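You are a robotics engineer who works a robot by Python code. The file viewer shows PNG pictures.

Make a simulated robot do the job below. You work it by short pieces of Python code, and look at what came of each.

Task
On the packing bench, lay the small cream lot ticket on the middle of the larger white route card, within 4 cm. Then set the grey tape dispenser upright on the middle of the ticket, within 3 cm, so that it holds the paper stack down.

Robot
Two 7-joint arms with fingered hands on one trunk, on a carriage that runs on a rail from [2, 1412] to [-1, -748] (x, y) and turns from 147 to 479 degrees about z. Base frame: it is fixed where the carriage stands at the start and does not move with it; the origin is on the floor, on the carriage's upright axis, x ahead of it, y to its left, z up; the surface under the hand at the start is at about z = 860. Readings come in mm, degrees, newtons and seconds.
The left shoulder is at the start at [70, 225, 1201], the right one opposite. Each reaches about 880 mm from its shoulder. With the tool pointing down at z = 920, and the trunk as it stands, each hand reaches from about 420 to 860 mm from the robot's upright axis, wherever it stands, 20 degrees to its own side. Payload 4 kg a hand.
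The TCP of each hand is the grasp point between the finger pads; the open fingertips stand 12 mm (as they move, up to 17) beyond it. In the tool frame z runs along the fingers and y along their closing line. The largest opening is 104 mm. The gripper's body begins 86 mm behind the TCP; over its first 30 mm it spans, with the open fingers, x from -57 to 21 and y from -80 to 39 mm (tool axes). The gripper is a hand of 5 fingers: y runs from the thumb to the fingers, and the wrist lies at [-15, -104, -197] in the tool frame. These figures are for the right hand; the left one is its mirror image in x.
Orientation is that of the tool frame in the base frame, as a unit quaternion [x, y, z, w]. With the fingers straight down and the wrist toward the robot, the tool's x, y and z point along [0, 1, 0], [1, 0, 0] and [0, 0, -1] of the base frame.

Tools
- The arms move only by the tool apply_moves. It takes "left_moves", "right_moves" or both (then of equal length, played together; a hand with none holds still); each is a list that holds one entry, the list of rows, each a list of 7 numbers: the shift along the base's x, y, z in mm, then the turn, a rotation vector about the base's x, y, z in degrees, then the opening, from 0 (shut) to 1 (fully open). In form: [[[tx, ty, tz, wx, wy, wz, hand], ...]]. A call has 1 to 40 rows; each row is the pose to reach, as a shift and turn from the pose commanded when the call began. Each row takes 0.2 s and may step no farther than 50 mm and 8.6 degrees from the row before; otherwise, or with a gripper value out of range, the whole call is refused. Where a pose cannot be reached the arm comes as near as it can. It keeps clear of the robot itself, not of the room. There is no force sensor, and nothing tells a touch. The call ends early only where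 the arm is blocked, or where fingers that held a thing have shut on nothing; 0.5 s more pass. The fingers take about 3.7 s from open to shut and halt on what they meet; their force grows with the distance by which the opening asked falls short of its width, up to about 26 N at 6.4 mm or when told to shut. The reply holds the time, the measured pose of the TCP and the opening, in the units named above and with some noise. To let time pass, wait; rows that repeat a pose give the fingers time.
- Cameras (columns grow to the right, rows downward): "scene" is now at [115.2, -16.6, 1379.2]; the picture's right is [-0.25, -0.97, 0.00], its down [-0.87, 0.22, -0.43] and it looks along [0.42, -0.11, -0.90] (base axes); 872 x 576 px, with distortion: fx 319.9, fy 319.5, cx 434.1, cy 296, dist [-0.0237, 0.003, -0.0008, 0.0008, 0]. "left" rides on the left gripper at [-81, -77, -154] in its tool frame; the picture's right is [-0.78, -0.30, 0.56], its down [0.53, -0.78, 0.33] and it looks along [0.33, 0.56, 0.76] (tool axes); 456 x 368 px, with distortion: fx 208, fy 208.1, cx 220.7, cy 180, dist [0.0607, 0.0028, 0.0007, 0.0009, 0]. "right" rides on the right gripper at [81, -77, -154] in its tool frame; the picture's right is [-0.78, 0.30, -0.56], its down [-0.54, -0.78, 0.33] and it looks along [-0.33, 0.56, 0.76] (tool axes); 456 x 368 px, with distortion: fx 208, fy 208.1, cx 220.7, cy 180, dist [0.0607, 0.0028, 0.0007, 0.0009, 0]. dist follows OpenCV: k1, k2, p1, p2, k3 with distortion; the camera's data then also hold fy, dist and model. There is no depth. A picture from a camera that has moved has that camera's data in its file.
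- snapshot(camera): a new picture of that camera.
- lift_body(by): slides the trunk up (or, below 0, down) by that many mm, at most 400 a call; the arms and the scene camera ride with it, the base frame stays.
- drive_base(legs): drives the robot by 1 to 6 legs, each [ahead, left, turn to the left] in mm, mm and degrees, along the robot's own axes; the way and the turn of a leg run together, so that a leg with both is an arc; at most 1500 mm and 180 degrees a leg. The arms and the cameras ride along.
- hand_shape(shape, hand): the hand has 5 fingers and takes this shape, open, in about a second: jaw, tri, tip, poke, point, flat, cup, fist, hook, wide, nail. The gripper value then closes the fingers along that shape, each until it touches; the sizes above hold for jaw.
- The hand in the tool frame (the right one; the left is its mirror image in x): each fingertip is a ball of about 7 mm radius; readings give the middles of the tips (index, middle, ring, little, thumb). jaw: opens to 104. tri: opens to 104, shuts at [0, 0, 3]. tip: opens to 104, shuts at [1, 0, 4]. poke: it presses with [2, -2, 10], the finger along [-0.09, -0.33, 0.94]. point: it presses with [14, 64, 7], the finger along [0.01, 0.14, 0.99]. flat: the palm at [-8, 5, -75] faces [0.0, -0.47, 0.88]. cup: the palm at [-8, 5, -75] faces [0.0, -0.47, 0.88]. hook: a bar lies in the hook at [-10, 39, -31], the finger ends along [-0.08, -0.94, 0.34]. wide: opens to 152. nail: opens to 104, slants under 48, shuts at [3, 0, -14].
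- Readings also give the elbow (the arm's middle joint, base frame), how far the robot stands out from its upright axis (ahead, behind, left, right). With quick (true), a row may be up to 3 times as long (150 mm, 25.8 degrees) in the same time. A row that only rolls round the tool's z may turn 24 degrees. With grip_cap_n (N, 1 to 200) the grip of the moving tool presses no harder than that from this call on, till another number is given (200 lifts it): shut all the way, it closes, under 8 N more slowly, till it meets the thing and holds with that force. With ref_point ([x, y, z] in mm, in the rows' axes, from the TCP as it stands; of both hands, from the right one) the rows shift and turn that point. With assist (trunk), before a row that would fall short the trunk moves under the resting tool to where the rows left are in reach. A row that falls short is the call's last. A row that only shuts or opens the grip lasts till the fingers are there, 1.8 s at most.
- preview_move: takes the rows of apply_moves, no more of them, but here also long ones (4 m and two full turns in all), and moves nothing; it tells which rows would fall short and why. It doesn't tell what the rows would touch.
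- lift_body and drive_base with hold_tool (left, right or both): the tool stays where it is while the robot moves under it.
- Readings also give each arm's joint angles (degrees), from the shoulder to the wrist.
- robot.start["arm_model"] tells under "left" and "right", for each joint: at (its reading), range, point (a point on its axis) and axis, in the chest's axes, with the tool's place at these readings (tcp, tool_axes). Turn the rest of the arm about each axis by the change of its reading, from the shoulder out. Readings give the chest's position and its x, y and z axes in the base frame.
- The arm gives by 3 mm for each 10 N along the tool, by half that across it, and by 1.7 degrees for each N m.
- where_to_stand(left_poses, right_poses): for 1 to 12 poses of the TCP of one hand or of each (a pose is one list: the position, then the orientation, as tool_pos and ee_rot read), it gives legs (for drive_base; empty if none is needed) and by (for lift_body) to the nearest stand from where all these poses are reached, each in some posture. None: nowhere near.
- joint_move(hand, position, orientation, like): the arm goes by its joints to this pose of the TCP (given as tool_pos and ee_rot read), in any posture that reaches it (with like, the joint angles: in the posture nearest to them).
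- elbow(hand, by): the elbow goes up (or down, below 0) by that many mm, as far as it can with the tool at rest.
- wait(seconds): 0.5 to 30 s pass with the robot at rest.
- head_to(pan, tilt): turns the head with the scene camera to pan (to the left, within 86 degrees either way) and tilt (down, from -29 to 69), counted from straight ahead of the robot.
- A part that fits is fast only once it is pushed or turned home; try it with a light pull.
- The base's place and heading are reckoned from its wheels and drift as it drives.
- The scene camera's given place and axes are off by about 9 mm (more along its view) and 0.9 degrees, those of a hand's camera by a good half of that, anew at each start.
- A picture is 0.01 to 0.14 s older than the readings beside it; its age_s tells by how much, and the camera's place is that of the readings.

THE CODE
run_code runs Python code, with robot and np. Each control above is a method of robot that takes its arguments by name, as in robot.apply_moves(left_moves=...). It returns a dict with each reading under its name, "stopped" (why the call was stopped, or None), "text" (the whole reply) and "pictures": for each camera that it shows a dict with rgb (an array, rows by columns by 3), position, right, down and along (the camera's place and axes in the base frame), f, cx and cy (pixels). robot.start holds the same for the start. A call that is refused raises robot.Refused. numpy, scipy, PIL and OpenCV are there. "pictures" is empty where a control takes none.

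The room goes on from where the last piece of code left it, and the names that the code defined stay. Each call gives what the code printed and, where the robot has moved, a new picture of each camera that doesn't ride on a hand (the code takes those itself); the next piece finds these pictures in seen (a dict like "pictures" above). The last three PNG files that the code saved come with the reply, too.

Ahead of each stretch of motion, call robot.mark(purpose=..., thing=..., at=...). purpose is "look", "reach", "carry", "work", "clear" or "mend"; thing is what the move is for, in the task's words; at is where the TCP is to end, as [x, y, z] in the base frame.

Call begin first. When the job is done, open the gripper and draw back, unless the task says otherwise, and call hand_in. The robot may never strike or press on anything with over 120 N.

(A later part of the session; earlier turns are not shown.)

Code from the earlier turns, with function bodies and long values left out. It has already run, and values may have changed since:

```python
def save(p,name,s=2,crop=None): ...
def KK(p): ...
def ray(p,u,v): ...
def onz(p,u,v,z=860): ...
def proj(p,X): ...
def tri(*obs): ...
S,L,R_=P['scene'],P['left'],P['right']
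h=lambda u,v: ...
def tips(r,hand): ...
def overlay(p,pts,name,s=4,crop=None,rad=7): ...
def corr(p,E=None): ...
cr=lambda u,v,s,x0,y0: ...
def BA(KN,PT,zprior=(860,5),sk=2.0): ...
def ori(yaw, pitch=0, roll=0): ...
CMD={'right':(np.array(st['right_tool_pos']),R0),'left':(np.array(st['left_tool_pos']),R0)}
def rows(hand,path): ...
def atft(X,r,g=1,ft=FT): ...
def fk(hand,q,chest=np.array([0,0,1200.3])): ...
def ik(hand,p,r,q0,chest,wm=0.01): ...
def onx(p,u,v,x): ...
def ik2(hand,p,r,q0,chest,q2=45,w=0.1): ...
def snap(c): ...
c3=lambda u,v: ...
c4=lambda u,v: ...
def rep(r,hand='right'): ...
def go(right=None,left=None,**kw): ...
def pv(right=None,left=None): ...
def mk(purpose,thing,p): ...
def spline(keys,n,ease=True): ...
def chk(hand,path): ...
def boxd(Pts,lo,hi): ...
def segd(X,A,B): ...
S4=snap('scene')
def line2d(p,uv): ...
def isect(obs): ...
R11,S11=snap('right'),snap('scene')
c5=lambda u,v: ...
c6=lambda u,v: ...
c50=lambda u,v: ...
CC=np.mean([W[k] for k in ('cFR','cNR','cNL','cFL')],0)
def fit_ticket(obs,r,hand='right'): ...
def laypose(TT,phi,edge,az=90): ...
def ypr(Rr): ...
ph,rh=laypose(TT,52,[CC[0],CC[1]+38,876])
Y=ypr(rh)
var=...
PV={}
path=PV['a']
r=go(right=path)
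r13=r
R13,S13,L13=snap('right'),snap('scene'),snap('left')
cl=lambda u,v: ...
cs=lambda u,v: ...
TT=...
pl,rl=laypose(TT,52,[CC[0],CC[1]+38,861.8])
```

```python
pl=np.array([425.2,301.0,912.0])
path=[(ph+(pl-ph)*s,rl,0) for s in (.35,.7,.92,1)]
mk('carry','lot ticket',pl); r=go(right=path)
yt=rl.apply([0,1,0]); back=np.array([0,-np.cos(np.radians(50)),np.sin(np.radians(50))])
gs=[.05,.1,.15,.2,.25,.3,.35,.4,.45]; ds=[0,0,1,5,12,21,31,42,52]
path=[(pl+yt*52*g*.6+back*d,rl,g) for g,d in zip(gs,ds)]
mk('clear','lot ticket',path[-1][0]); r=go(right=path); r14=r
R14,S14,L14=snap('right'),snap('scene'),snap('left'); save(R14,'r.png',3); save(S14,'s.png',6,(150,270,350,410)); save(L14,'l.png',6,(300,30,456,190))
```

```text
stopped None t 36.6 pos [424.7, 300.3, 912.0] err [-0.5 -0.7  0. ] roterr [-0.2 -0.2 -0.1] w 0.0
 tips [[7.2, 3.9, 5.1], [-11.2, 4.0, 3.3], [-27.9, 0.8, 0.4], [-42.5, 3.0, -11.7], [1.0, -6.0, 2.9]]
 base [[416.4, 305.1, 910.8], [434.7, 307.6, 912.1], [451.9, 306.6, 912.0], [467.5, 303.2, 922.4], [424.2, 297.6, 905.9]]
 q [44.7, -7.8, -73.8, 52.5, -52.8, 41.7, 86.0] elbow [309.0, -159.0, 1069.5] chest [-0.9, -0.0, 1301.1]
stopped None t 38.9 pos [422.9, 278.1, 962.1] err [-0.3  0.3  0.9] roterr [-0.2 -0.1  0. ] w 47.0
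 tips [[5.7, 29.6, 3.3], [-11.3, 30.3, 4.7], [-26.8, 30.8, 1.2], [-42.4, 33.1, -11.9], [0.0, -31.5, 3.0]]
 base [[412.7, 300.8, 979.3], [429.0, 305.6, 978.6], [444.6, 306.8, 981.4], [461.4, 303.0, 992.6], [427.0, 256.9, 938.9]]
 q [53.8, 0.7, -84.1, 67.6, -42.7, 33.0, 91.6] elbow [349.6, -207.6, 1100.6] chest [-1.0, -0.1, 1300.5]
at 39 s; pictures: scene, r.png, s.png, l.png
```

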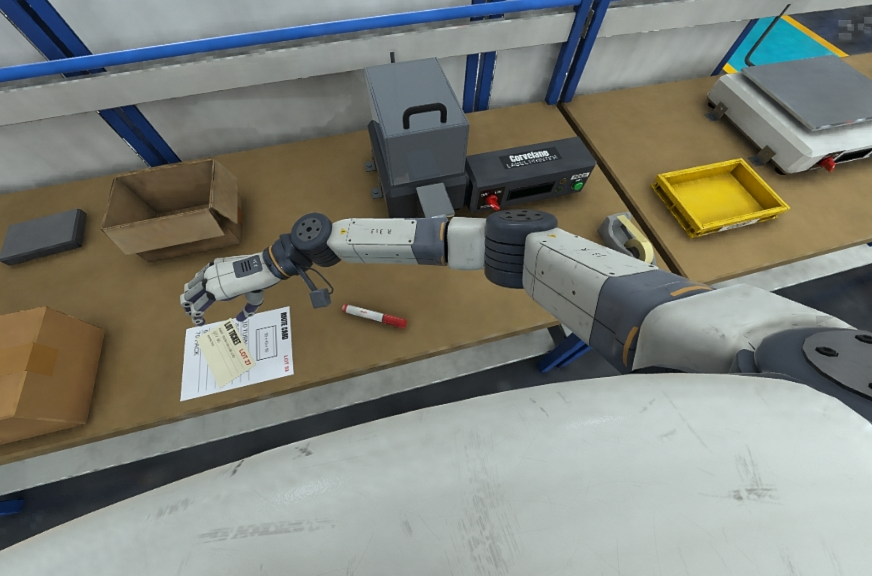

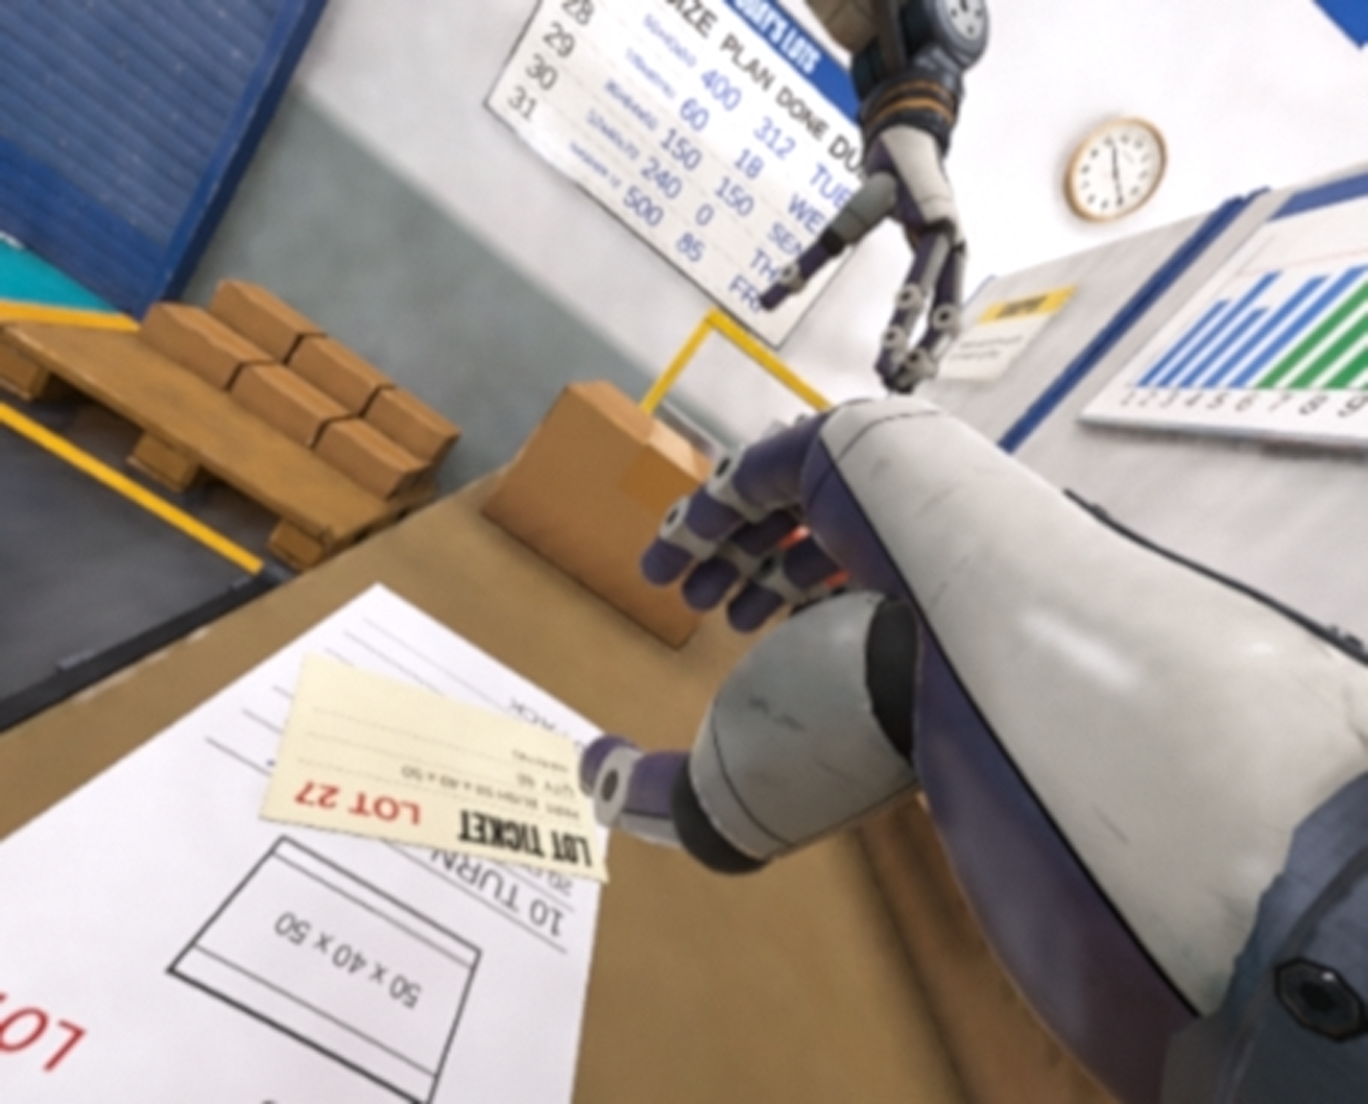

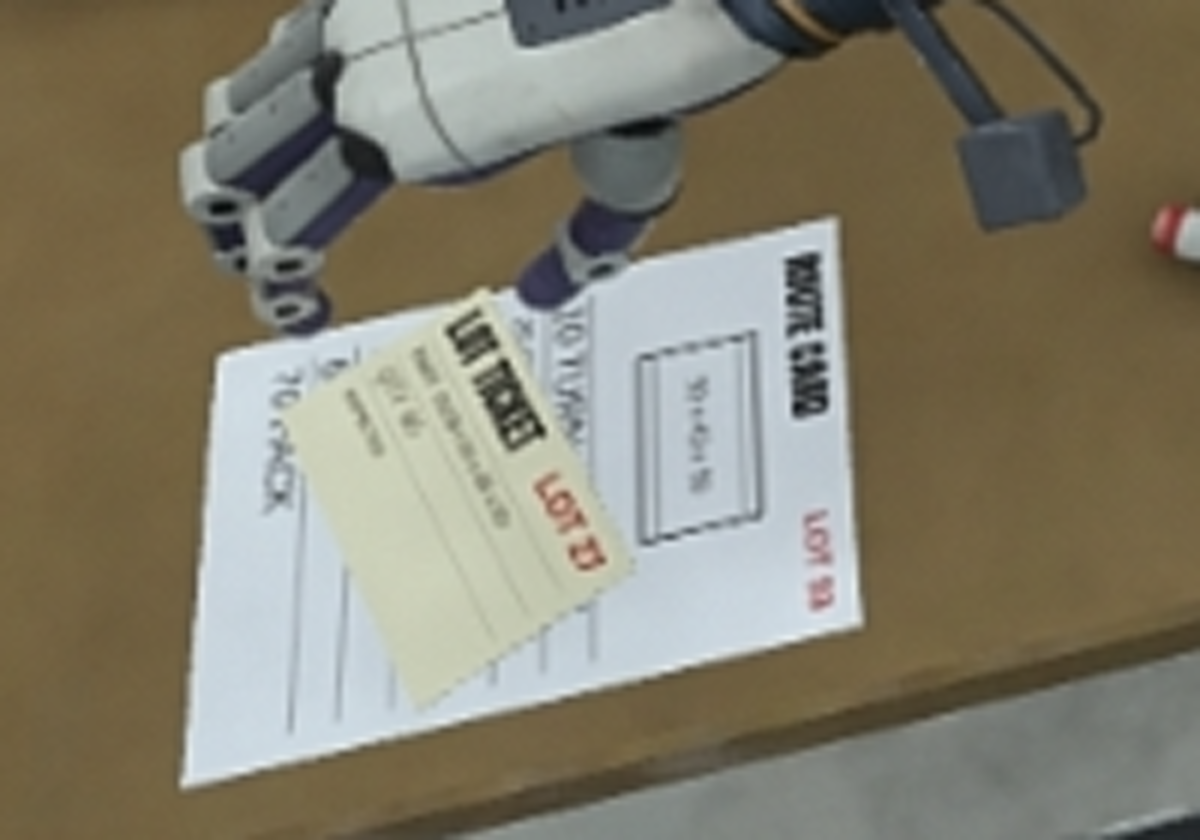

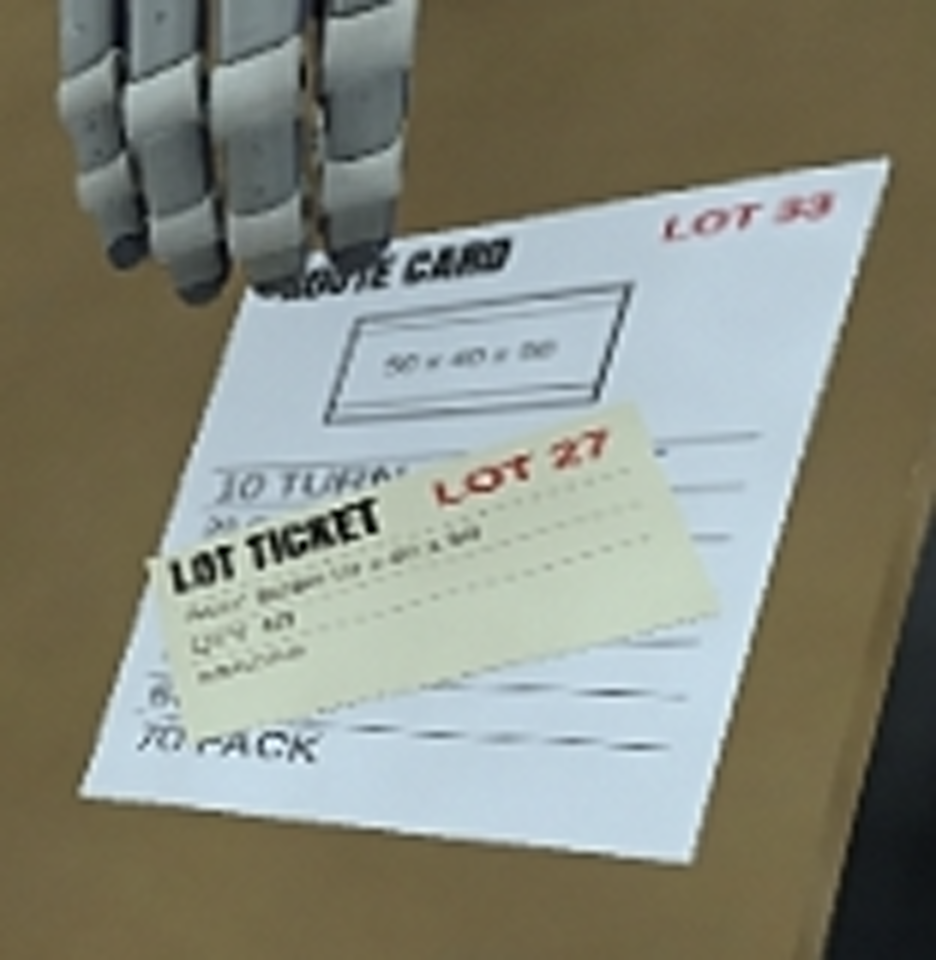

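```python
Sc=corr(S14);Lc=corr(L14)
tk=np.array([onz(Sc,*cs(*q),861) for q in [(484,286),(639,569),(421,711),(281,421)]]); cd=np.array([onz(Sc,*cs(*q),860.5) for q in [(837,215),(864,624),(180,788),(216,356)]])
tk2=np.array([onz(Lc,*cl(*q),861) for q in [(144,563),(631,397),(719,611),(189,746)]])
print(tk,tk.mean(0),tk2.mean(0),cd.mean(0)); TC=(tk.mean(0)+tk2.mean(0))/2; d=tk[0]-tk[1]+tk[3]-tk[2]; TAZ=np.degrees(np.arctan2(d[1],d[0])); print(TC,TAZ,np.linalg.norm((tk.mean(0)-cd.mean(0))[:2]))
S4c=corr(S4); cd_=lambda u,v:cr(u,v,10,585,200)
def ony(p,u,v,y):
    o_,d=ray(p,u,v); return o_+d*(y-o_[1])/d[1]
b=[onz(S4c,*cd_(*q),860.3) for q in [(120,310),(440,824),(635,772)]]; print('base',b)
yl=(b[0][1]+b[1][1])/2
print('left wall profile',[ony(S4c,*cd_(*q),yl-1) for q in [(220,165),(238,200),(236,320),(270,385),(335,465),(420,505),(462,560),(478,640),(485,740),(445,812)]])
print('top far corners',tri((S4c,*cd_(220,163)),(corr(S),*cr(258,233,7,595,150))),tri((S4c,*cd_(318,167)),(corr(S),*cr(328,233,7,595,150))))
for z in (910,920,930): print(z,[onz(S4c,*cd_(*q),z) for q in [(220,163),(440,118),(318,167),(388,150)]])
print('roll',[ony(S4c,*cd_(*q),yl-22) for q in [(392,455),(470,400),(555,430),(600,530),(585,630),(545,682)]])
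save(R_,'r.png',8,(200,250,330,368)); save(R11,'l.png',10,(260,235,340,310))
```

```text
[[476.3 316.8 861. ]
 [360.9 266.3 861. ]
 [331.5 334.4 861. ]
 [442.5 383.1 861. ]] [402.8 325.2 861. ] [406.4 327.  861. ] [399.2 301.7 860.5]
[404.6 326.1 861. ] 23.65284989363693 23.710825154523008
base [array([ 491.3, -533.7,  860.3]), array([ 343.8, -536.2,  860.3]), array([ 344.6, -586.8,  860.3])]
left wall profile [array([ 494.6, -535.9,  908.9]), array([ 485. , -535.9,  907.9]), array([ 465.7, -535.9,  888. ]), array([ 447.9, -535.9,  886.3]), array([ 422.1, -535.9,  890.3]), array([ 400.4, -535.9,  905.1]), array([ 384.5, -535.9,  906.9]), array([ 368.9, -535.9,  898.7]), array([ 351.2, -535.9,  885.2]), array([ 345. , -535.9,  863.8])]
top far corners (array([ 492.9, -534. ,  911.7]), [0.4, 0.4]) (array([ 488. , -555.9,  910.6]), [0.7, 0.7])
910 [array([ 494.4, -535.2,  910. ]), array([ 494. , -592.4,  910. ]), array([ 487.8, -556.9,  910. ]), array([ 488.4, -575.5,  910. ])]
920 [array([ 487.9, -526.2,  920. ]), array([ 487.5, -582.3,  920. ]), array([ 481.4, -547.5,  920. ]), array([ 482. , -565.7,  920. ])]
930 [array([ 481.4, -517.1,  930. ]), array([ 481. , -572.3,  930. ]), array([ 475.1, -538.1,  930. ]), array([ 475.6, -556. ,  930. ])]
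roll [array([ 425.2, -556.9,  882.6]), array([ 420.3, -556.9,  910.1]), array([ 401.1, -556.9,  924.8]), array([ 377.9, -556.9,  920.3]), array([ 363.8, -556.9,  902.3]), array([ 361.1, -556.9,  885.1])]
at 39 s; pictures: r.png, l.png
```

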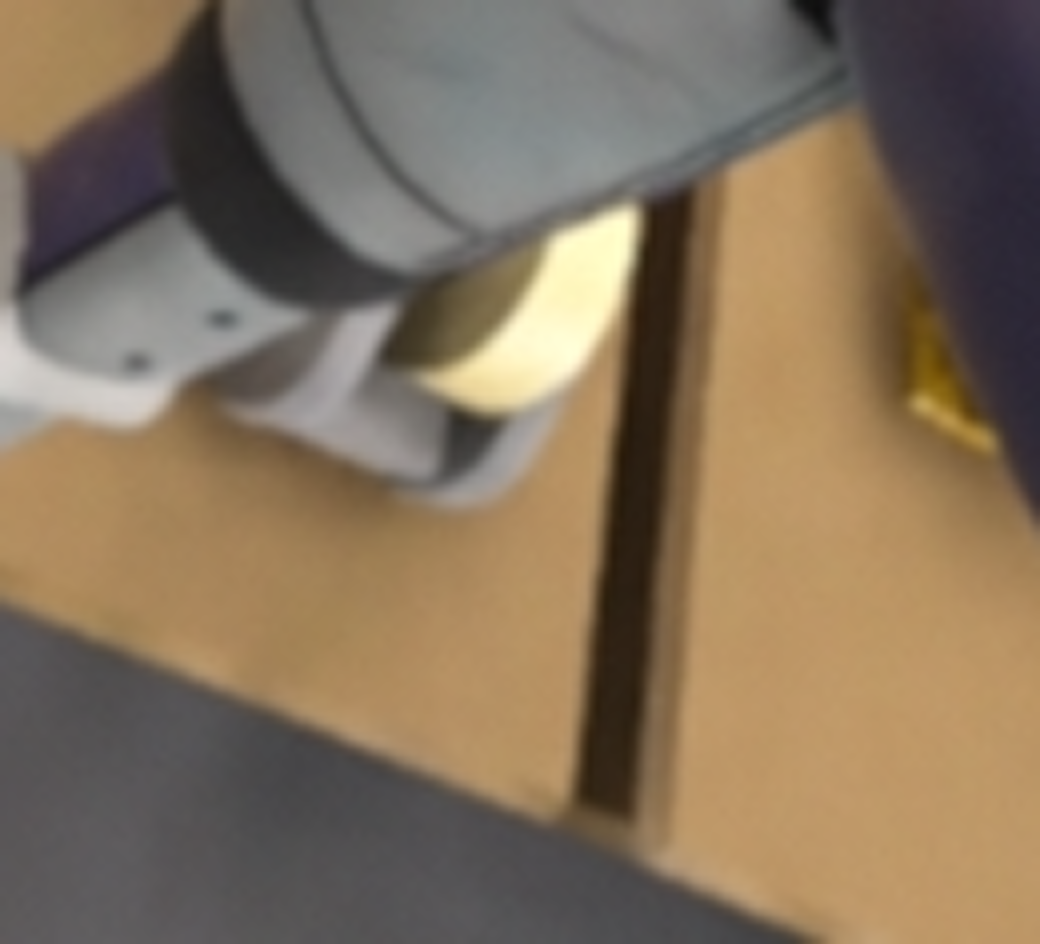

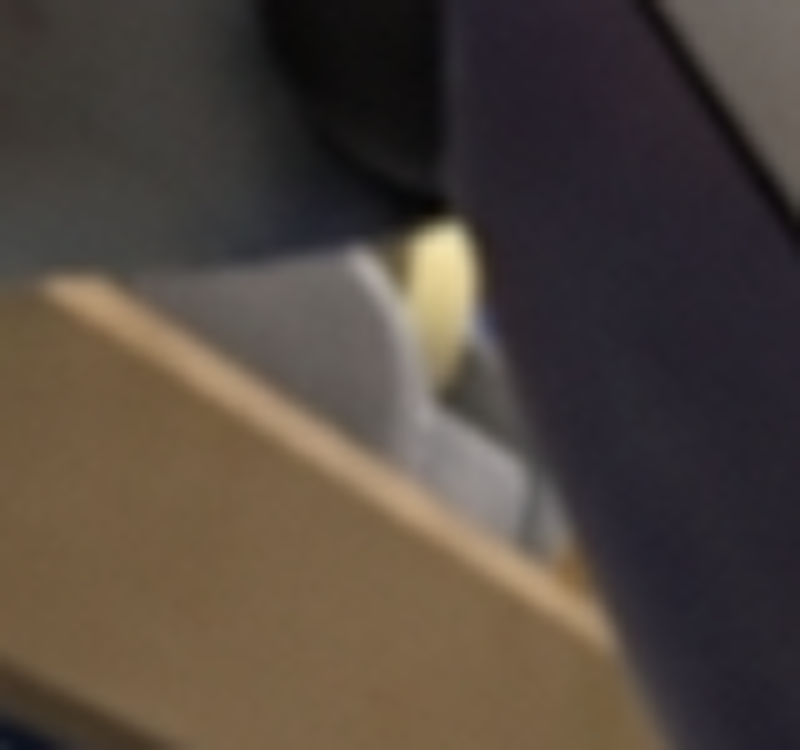

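```python
print([tri((Sc,*cs(*a)),(Lc,*cl(*b))) for a,b in zip([(484,286),(639,569),(421,711),(281,421)],[(144,563),(631,397),(719,611),(189,746)])])
p0=CMD['right'][0]; Y=ypr(CMD['right'][1])
K=spline([[0,*p0,*Y,.45],[.2,420,110,1000,94,28,0,.7],[.55,412,-220,1010,88,10,0,.92],[.87,412,-520,995,90,0,0,.92],[1,412,-564,965,90.5,0,0,.92]],26)
path=[(k[:3],ori(*k[3:6]),k[6]) for k in K]; chk('right',path)
pv(right=path)
for yaw in (95,105,114):
    tail=[(np.array([412,-564,881.]),ori(90.5),0),(np.array([412,-560,950.]),ori(90.5),0),(np.array([405,-200,960.]),ori(90.5),0),(np.array([400,100,960.]),ori(95),0),(np.array([398,323,930.]),ori(yaw),0),(np.array([398,323,882.]),ori(yaw),0)]
    print(yaw,robot.preview_move(right_moves=[rows('right',path+tail)])['text'].split('\n')[0])
```

```text
[(array([478.4, 317.9, 859.1]), [0.9, 0.9]), (array([363. , 266.8, 859.6]), [1.5, 1.5]), (array([333.6, 335.4, 858.9]), [1.4, 1.4]), (array([446.5, 385.4, 857.5]), [2.0, 2.0])]
rows 26 max step [50.5  2.7]
every row is in reach
right fingertips at the last pose, as now bent (base frame): [[406.0, -534.0, 961.0], [423.0, -534.0, 961.0], [439.0, -534.0, 964.0], [454.0, -530.0, 977.0], [412.0, -595.0, 962.0]]
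95 right hand would fall short: row 32 (row 32: the arm would meet the robot's body; short by 43.0 mm and 0.0 degrees; the last pose is in reach with the trunk moved by -100.0 mm; with assist the robot looks for a place from which the rows are in reach)
105 right hand would fall short: row 31, 32 (row 31: the arm would meet the robot's body; short by 10.0 mm and 0.0 degrees; the last pose is in reach with the trunk moved by -150.0 mm; with assist the robot looks for a place from which the rows are in reach)
114 right hand would fall short: row 31, 32 (row 31: the arm would meet the robot's body; short by 21.0 mm and 2.0 degrees; no clear posture reaches the last pose from here; it does with the tool turned by [14.0, -5.0, 0.0] degrees about the base axes; with assist the robot looks for a place from which the rows are in reach)
at 39 s; pictures: scene
```

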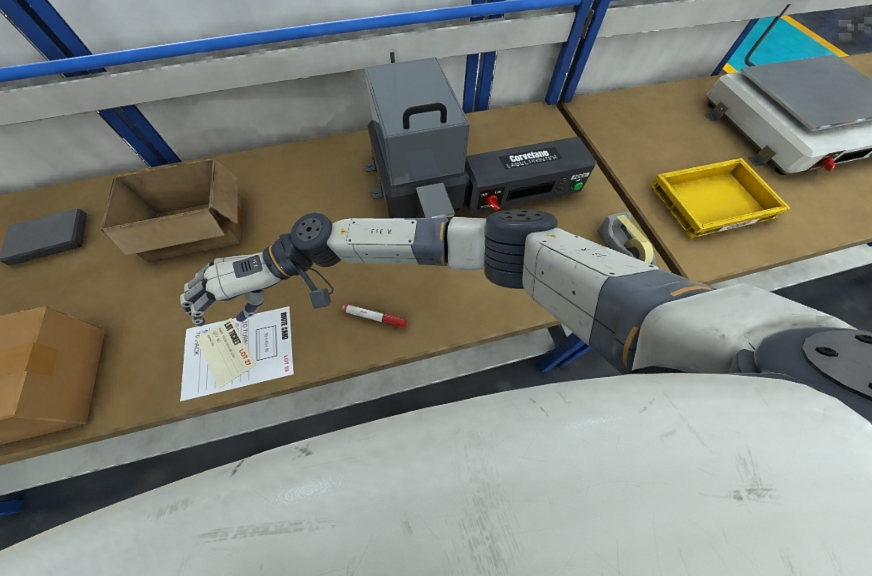

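```python
K=spline([[0,*p0,*Y,.45],[.2,418,110,995,94,28,0,.7],[.55,408,-220,1000,88,10,0,.92],[.87,412,-520,985,90,0,0,.92],[1,412,-564,955,90.5,0,0,.92]],28)
path=[(k[:3],ori(*k[3:6]),k[6]) for k in K]; chk('right',path)
t=robot.preview_move(right_moves=[rows('right',path+[(np.array([412,-564,881.]),ori(90.5),0)])])['text']; print(t)
if t.startswith('every row'):
    mk('reach','tape dispenser',[412,-564,881]); r=go(right=path); r15=r
    R15,S15=snap('right'),snap('scene'); save(R15,'r.png',3); save(S15,'s.png',6,(560,170,760,310))
```

```text
rows 28 max step [47.   2.5]
every row is in reach
right fingertips at the last pose, as now bent (base frame): [[406.0, -534.0, 877.0], [423.0, -534.0, 877.0], [439.0, -534.0, 880.0], [454.0, -530.0, 893.0], [412.0, -595.0, 878.0]]
stopped None t 44.8 pos [413.8, -563.4, 954.7] err [ 1.8  0.6 -0.3] roterr [ 0.2 -0.1  0.1] w 94.7
 tips [[6.2, 55.1, 3.5], [-11.3, 54.8, 4.7], [-27.7, 55.0, 0.2], [-42.6, 53.8, -17.8], [-0.2, -55.6, 3.2]]
 base [[407.1, -508.4, 951.4], [424.6, -508.5, 950.2], [440.9, -508.1, 954.8], [455.8, -509.2, 972.8], [414.6, -619.0, 951.3]]
 q [84.7, 77.4, -113.8, 60.6, -40.7, 81.1, 58.8] elbow [161.0, -553.6, 1282.5] chest [-0.3, -1.8, 1301.5]
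at 45 s; pictures: scene, r.png, s.png
```

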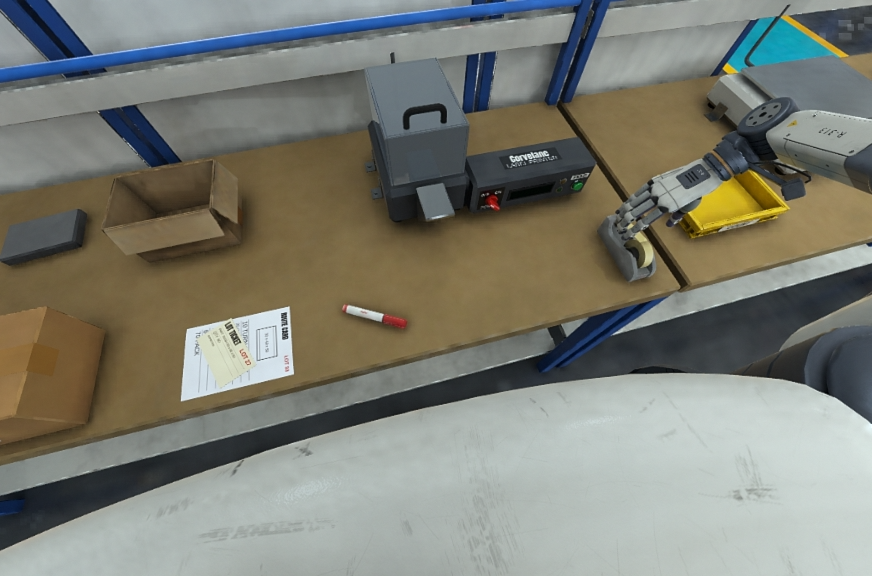

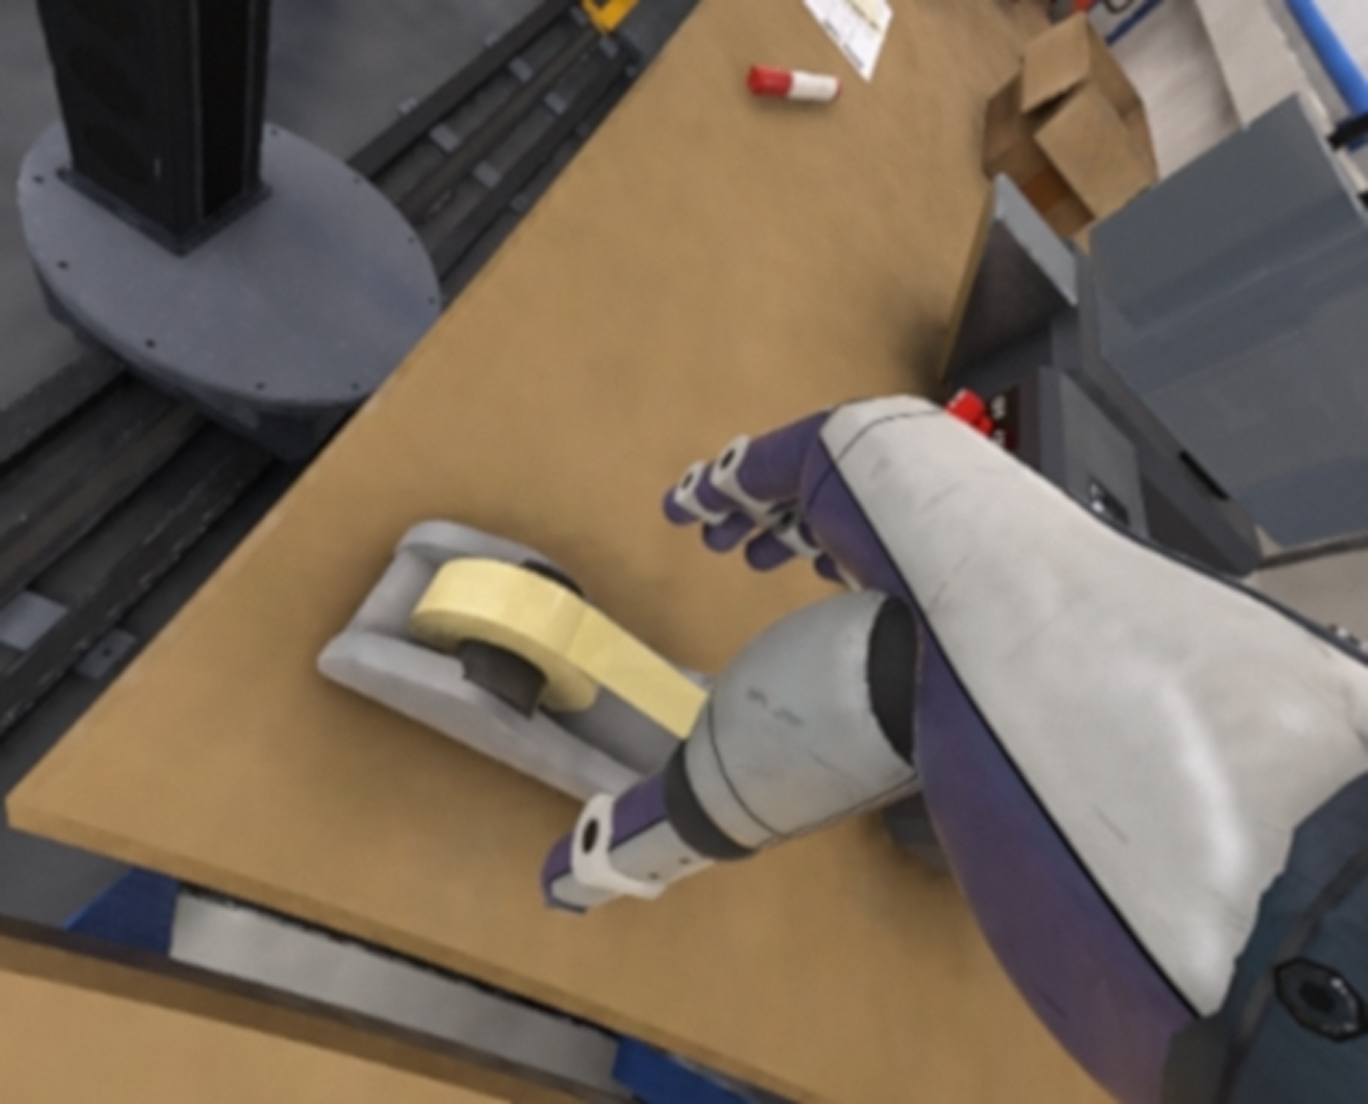

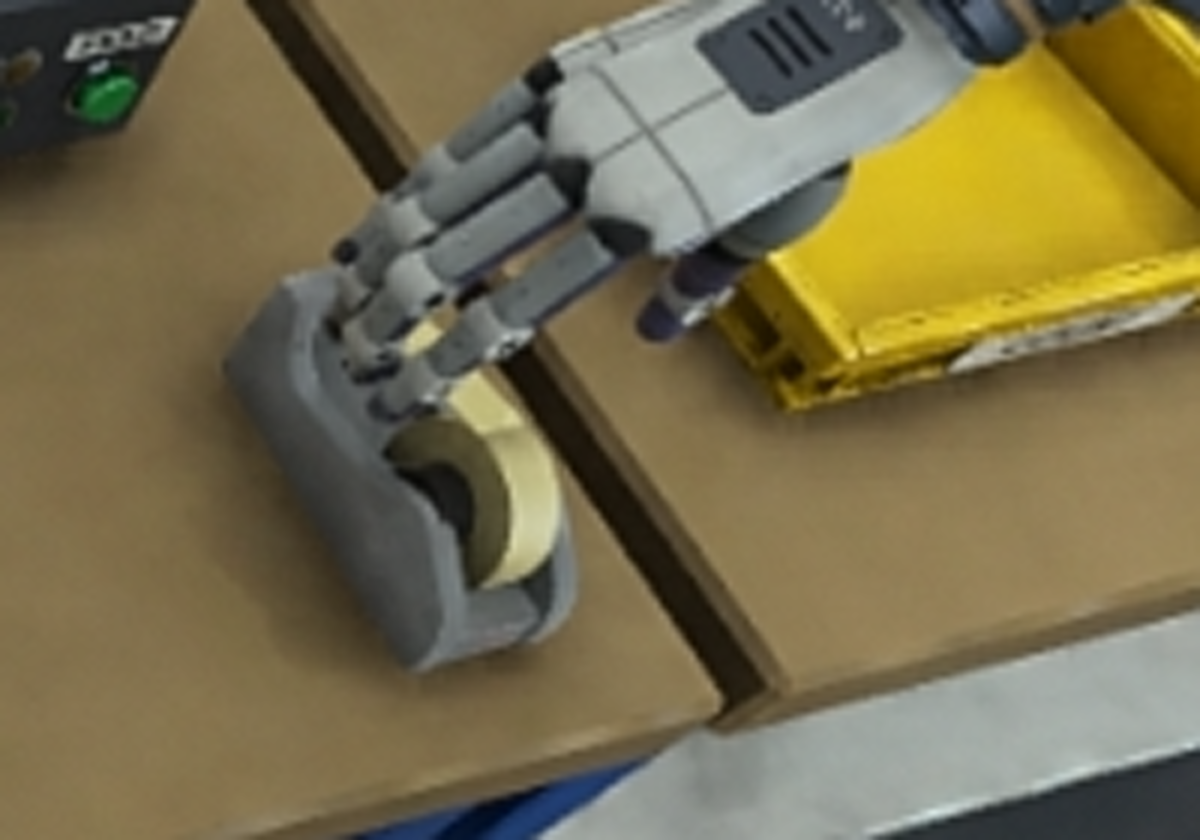

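```python
Rc=corr(R15)
print([onz(Rc,*c3(*q),861) for q in [(318,668),(450,738),(583,800)]])
print('tape start L/R',tri((Rc,*c3(586,603)),(S4c,*cd_(555,428))),tri((Rc,*c3(565,655)),(S4c,*cd_(630,408))))
print([onz(Rc,*c3(400,545),z) for z in (865,875,885)])
```

```text
[array([ 342.4, -587.3,  861. ]), array([ 392.8, -589.4,  861. ]), array([ 451.1, -588.5,  861. ])]
tape start L/R (array([ 397. , -550.7,  931.2]), [1.2, 1.2]) (array([ 397.6, -569.2,  931.4]), [1.3, 1.3])
[array([ 341.2, -537. ,  865. ]), array([ 341.1, -541.3,  875. ]), array([ 341. , -545.6,  885. ])]
at 45 s; pictures: none, as the robot has not moved
```

```python
og=ori(90.3); G=np.array([410.5,-561,880.])
K=spline([[0,412,-564,955,.92],[.35,411,-561.5,928,.88],[1,*G,.74]],7)
path=[(k[:3],og,k[3]) for k in K]+[(G,og,0)]
mk('reach','tape dispenser',G); r=go(right=path,grip_cap_n=200); r16=r
R16,S16=snap('right'),snap('scene'); save(R16,'r.png',3); save(S16,'s.png',6,(560,170,760,310))
```

```text
stopped None t 48.6 pos [410.2, -560.5, 880.1] err [-0.3  0.5  0.1] roterr [ 0.1 -0.1  0.3] w 48.7
 tips [[6.9, 34.9, 4.2], [-11.3, 34.8, 4.3], [-27.4, 35.3, 0.1], [-42.6, 34.7, -11.3], [0.0, -31.6, 3.2]]
 base [[403.0, -525.7, 876.0], [421.2, -525.6, 875.9], [437.2, -524.9, 880.1], [452.4, -525.4, 891.6], [410.5, -592.1, 876.8]]
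 q [72.3, 70.9, -113.8, 52.9, -32.9, 75.2, 50.2] elbow [185.7, -540.1, 1255.4] chest [-0.4, -1.4, 1301.5]
at 49 s; pictures: scene, r.png, s.png
```

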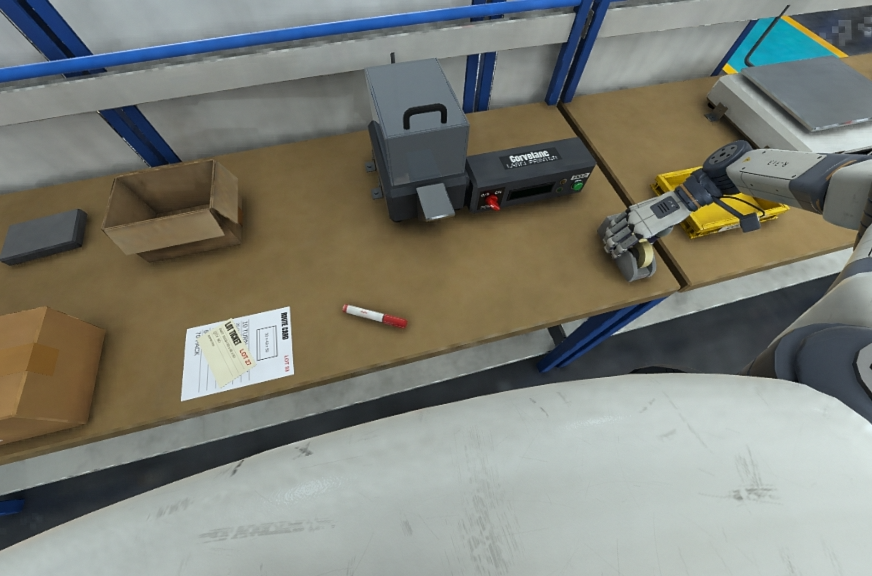

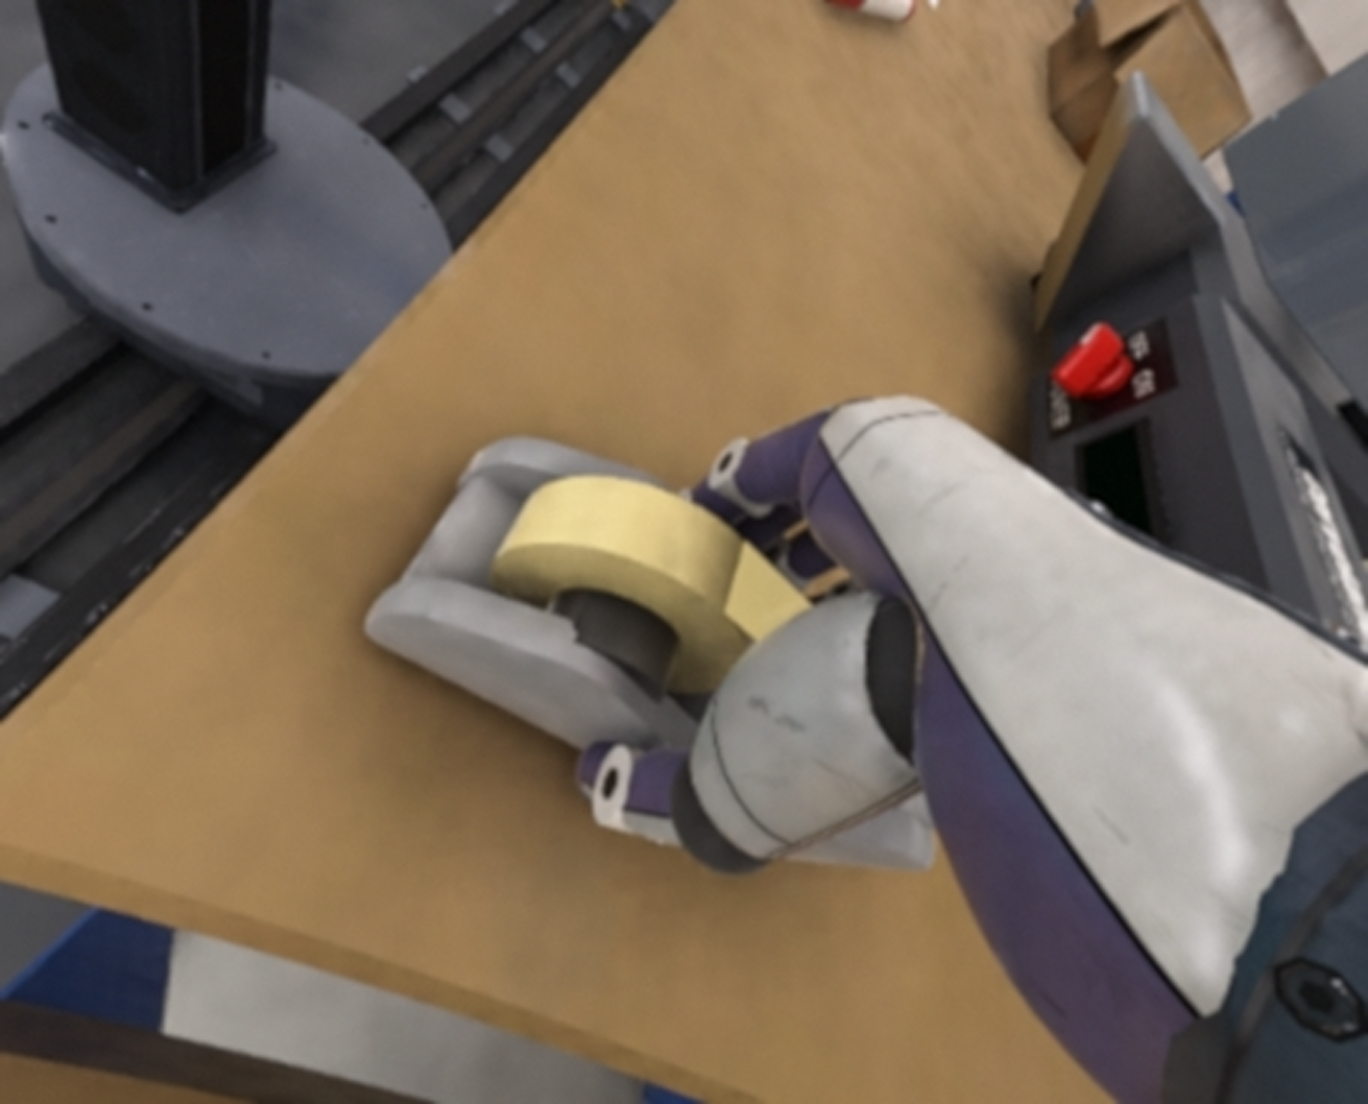

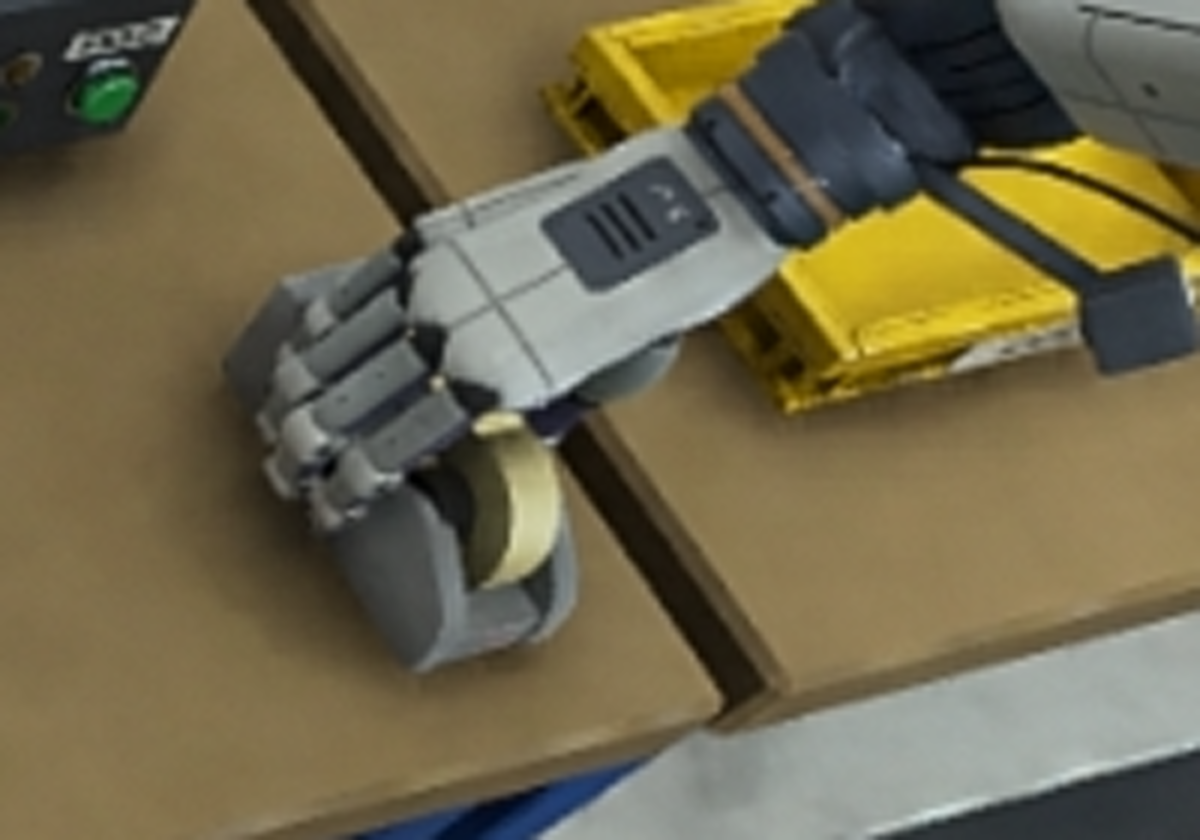

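```python
K=spline([[0,*G],[.4,410,-560,902],[1,404,-535,940]],7)
path=[(k[:3],og,0) for k in K]
mk('carry','tape dispenser',[398,323,882]); r=go(right=path); r17=r
R17,S17=snap('right'),snap('scene'); save(R17,'r.png',3); save(S17,'s.png',6,(560,170,760,310))
print(robot.where_to_stand(right_poses=[[398,323,882,*map(float,ori(114).as_quat())],[398,323,980,*map(float,ori(114).as_quat())]])['text'])
```

```text
stopped None t 50.5 pos [404.3, -536.7, 939.8] err [ 0.3 -1.7 -0.2] roterr [ 0.1  0.  -0.2] w 47.4
 tips [[6.9, 34.9, 4.2], [-11.3, 34.8, 4.3], [-28.4, 34.3, 0.0], [-43.1, 34.2, -11.8], [0.6, -31.4, 3.5]]
 base [[397.3, -501.8, 935.7], [415.5, -501.9, 935.6], [432.6, -502.3, 939.9], [447.3, -502.4, 951.7], [403.8, -568.1, 936.2]]
 q [82.2, 79.9, -111.7, 69.0, -42.7, 75.6, 62.7] elbow [149.0, -556.6, 1284.3] chest [0.4, -0.6, 1301.0]
legs: [[0.2, 148.8, 0.0]]
by: -100.0
at 51 s; pictures: scene, r.png, s.png
```

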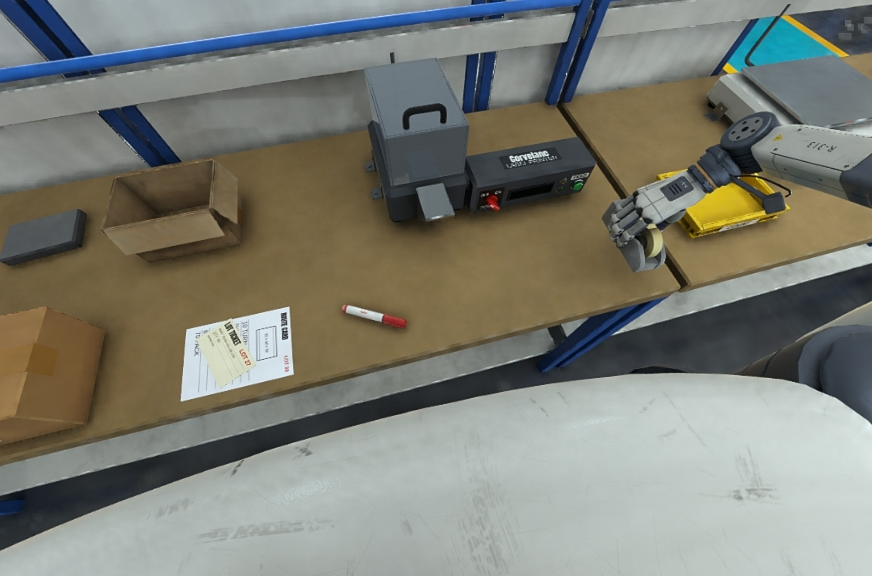

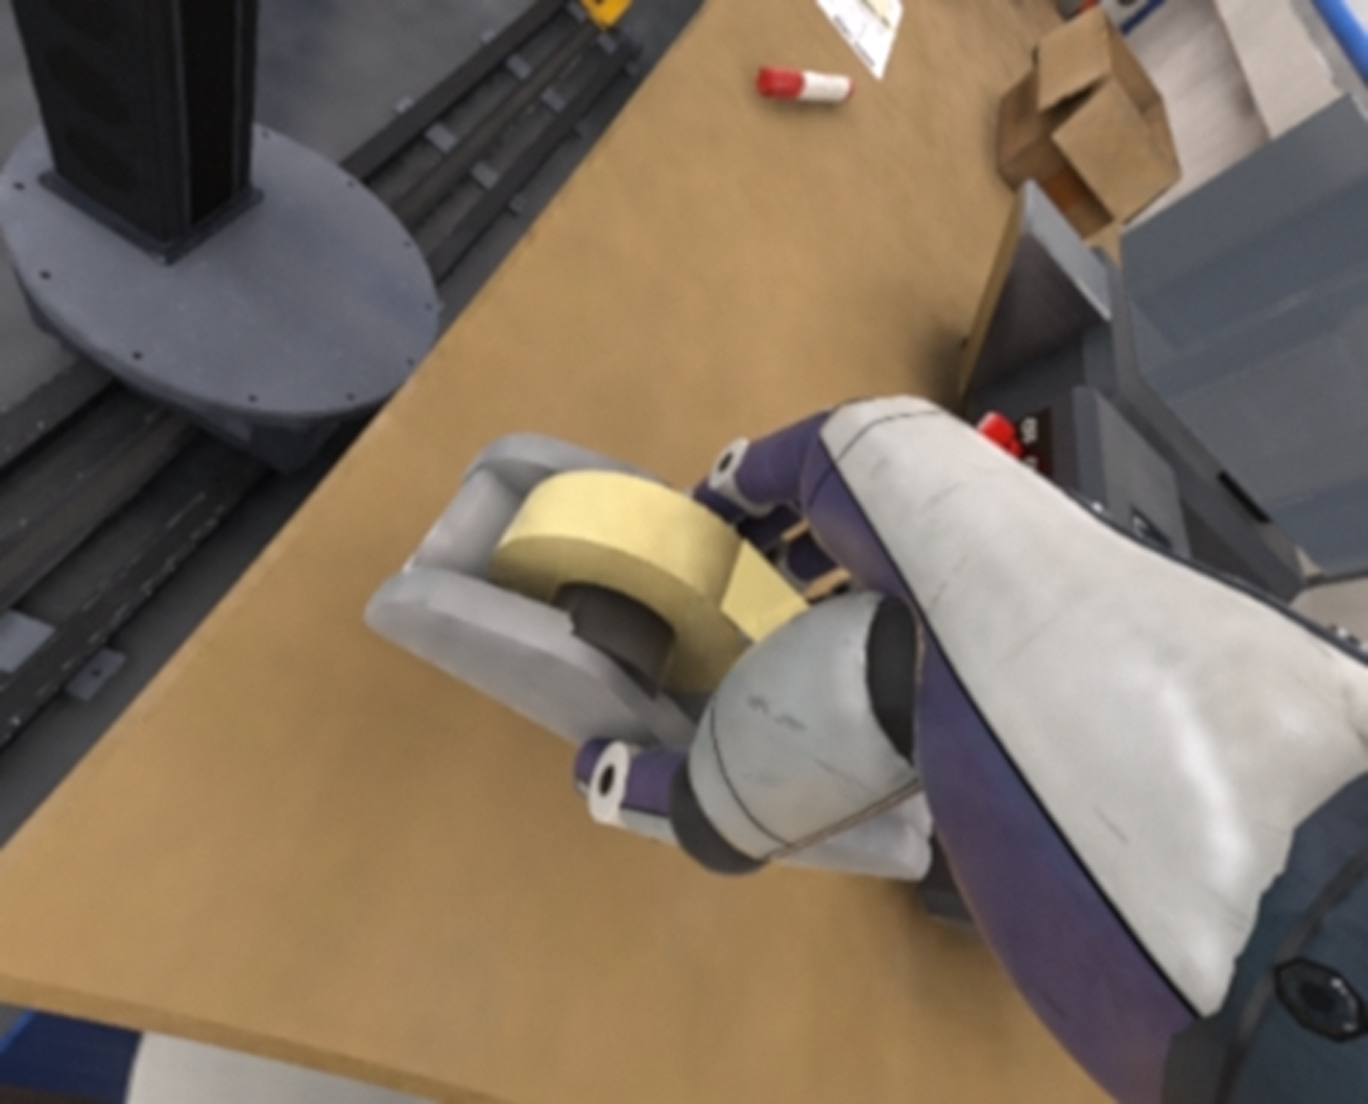

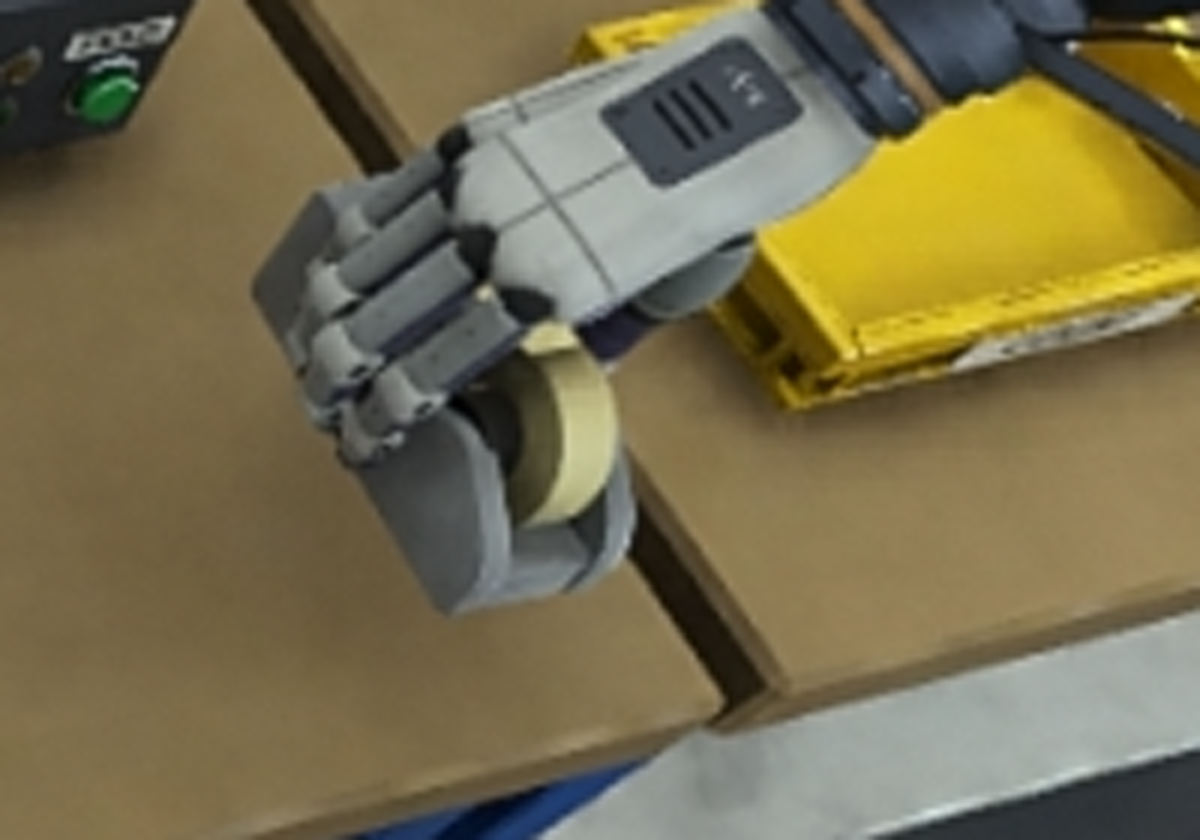

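```python
D=230
tail=[(np.array([400,-250,940.]),ori(96),0),(np.array([398,323-D,915.]),ori(114),0),(np.array([398,323-D,881.]),ori(114),0),(np.array([398,323-D,990.]),ori(114),0)]
t=robot.preview_move(right_moves=[rows('right',tail)])['text']; print(t)
if t.startswith('every row'):
    mk('carry','tape dispenser',[398,323,882])
    r=robot.drive_base(legs=[[0,D,0]],hold_tool='left'); print(r['text']); r18=r
    R18,S18,L18=snap('right'),snap('scene'),snap('left'); save(R18,'r.png',3); save(S18,'s.png',8,(280,255,440,385)); save(L18,'l.png',6,(300,30,456,190))
```

```text
every row is in reach
right fingertips at the last pose, as now bent (base frame): [[378.0, 123.0, 986.0], [394.0, 130.0, 986.0], [409.0, 137.0, 990.0], [423.0, 142.0, 1002.0], [410.0, 64.0, 987.0]]
t: 55.7
left_tool_pos: [450.0, 579.2, 1114.7]
left_ee_rot: [0.924, 0.382, -0.002, 0.0]
left_gripper_width: 103.7
left_shape: jaw
left_fingertips: [[-5.8, 57.6, 3.5], [11.2, 58.9, 3.7], [27.9, 59.6, -0.2], [43.5, 57.2, -18.4], [-0.1, -58.9, 2.3]]
left_joint angles: [-5.4, 99.7, 0.9, 116.6, 111.9, -47.2, -25.2]
left_elbow: [93.1, 787.2, 1359.5]
right_tool_pos: [405.8, -307.0, 940.1]
right_ee_rot: [-0.001, 1.0, 0.002, 0.0]
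right_gripper_width: 46.9
right_shape: jaw
right_fingertips: [[6.9, 34.9, 4.2], [-11.3, 34.8, 4.3], [-27.1, 34.3, 0.4], [-42.3, 35.6, -11.4], [-1.2, -32.1, 3.4]]
right_joint angles: [86.1, 79.4, -116.7, 68.8, -41.2, 75.1, 62.0]
right_elbow: [148.7, -328.2, 1286.6]
trunk travel left (down, up): [-797.0, 143.0]
robot x, y, heading: [-1.5, 228.3, 0.1]
stands out: [532.0, 228.0, 1403.0, 1197.0]
chest position: [0.9, 228.9, 1302.3]
chest axes: [[1.0, 0.0, -0.0005], [0.0, 1.0, 0.0008], [0.0005, -0.0008, 1.0]]
head pan, tilt: [-14.3, 64.2]
at 56 s; pictures: scene, r.png, s.png, l.png
```

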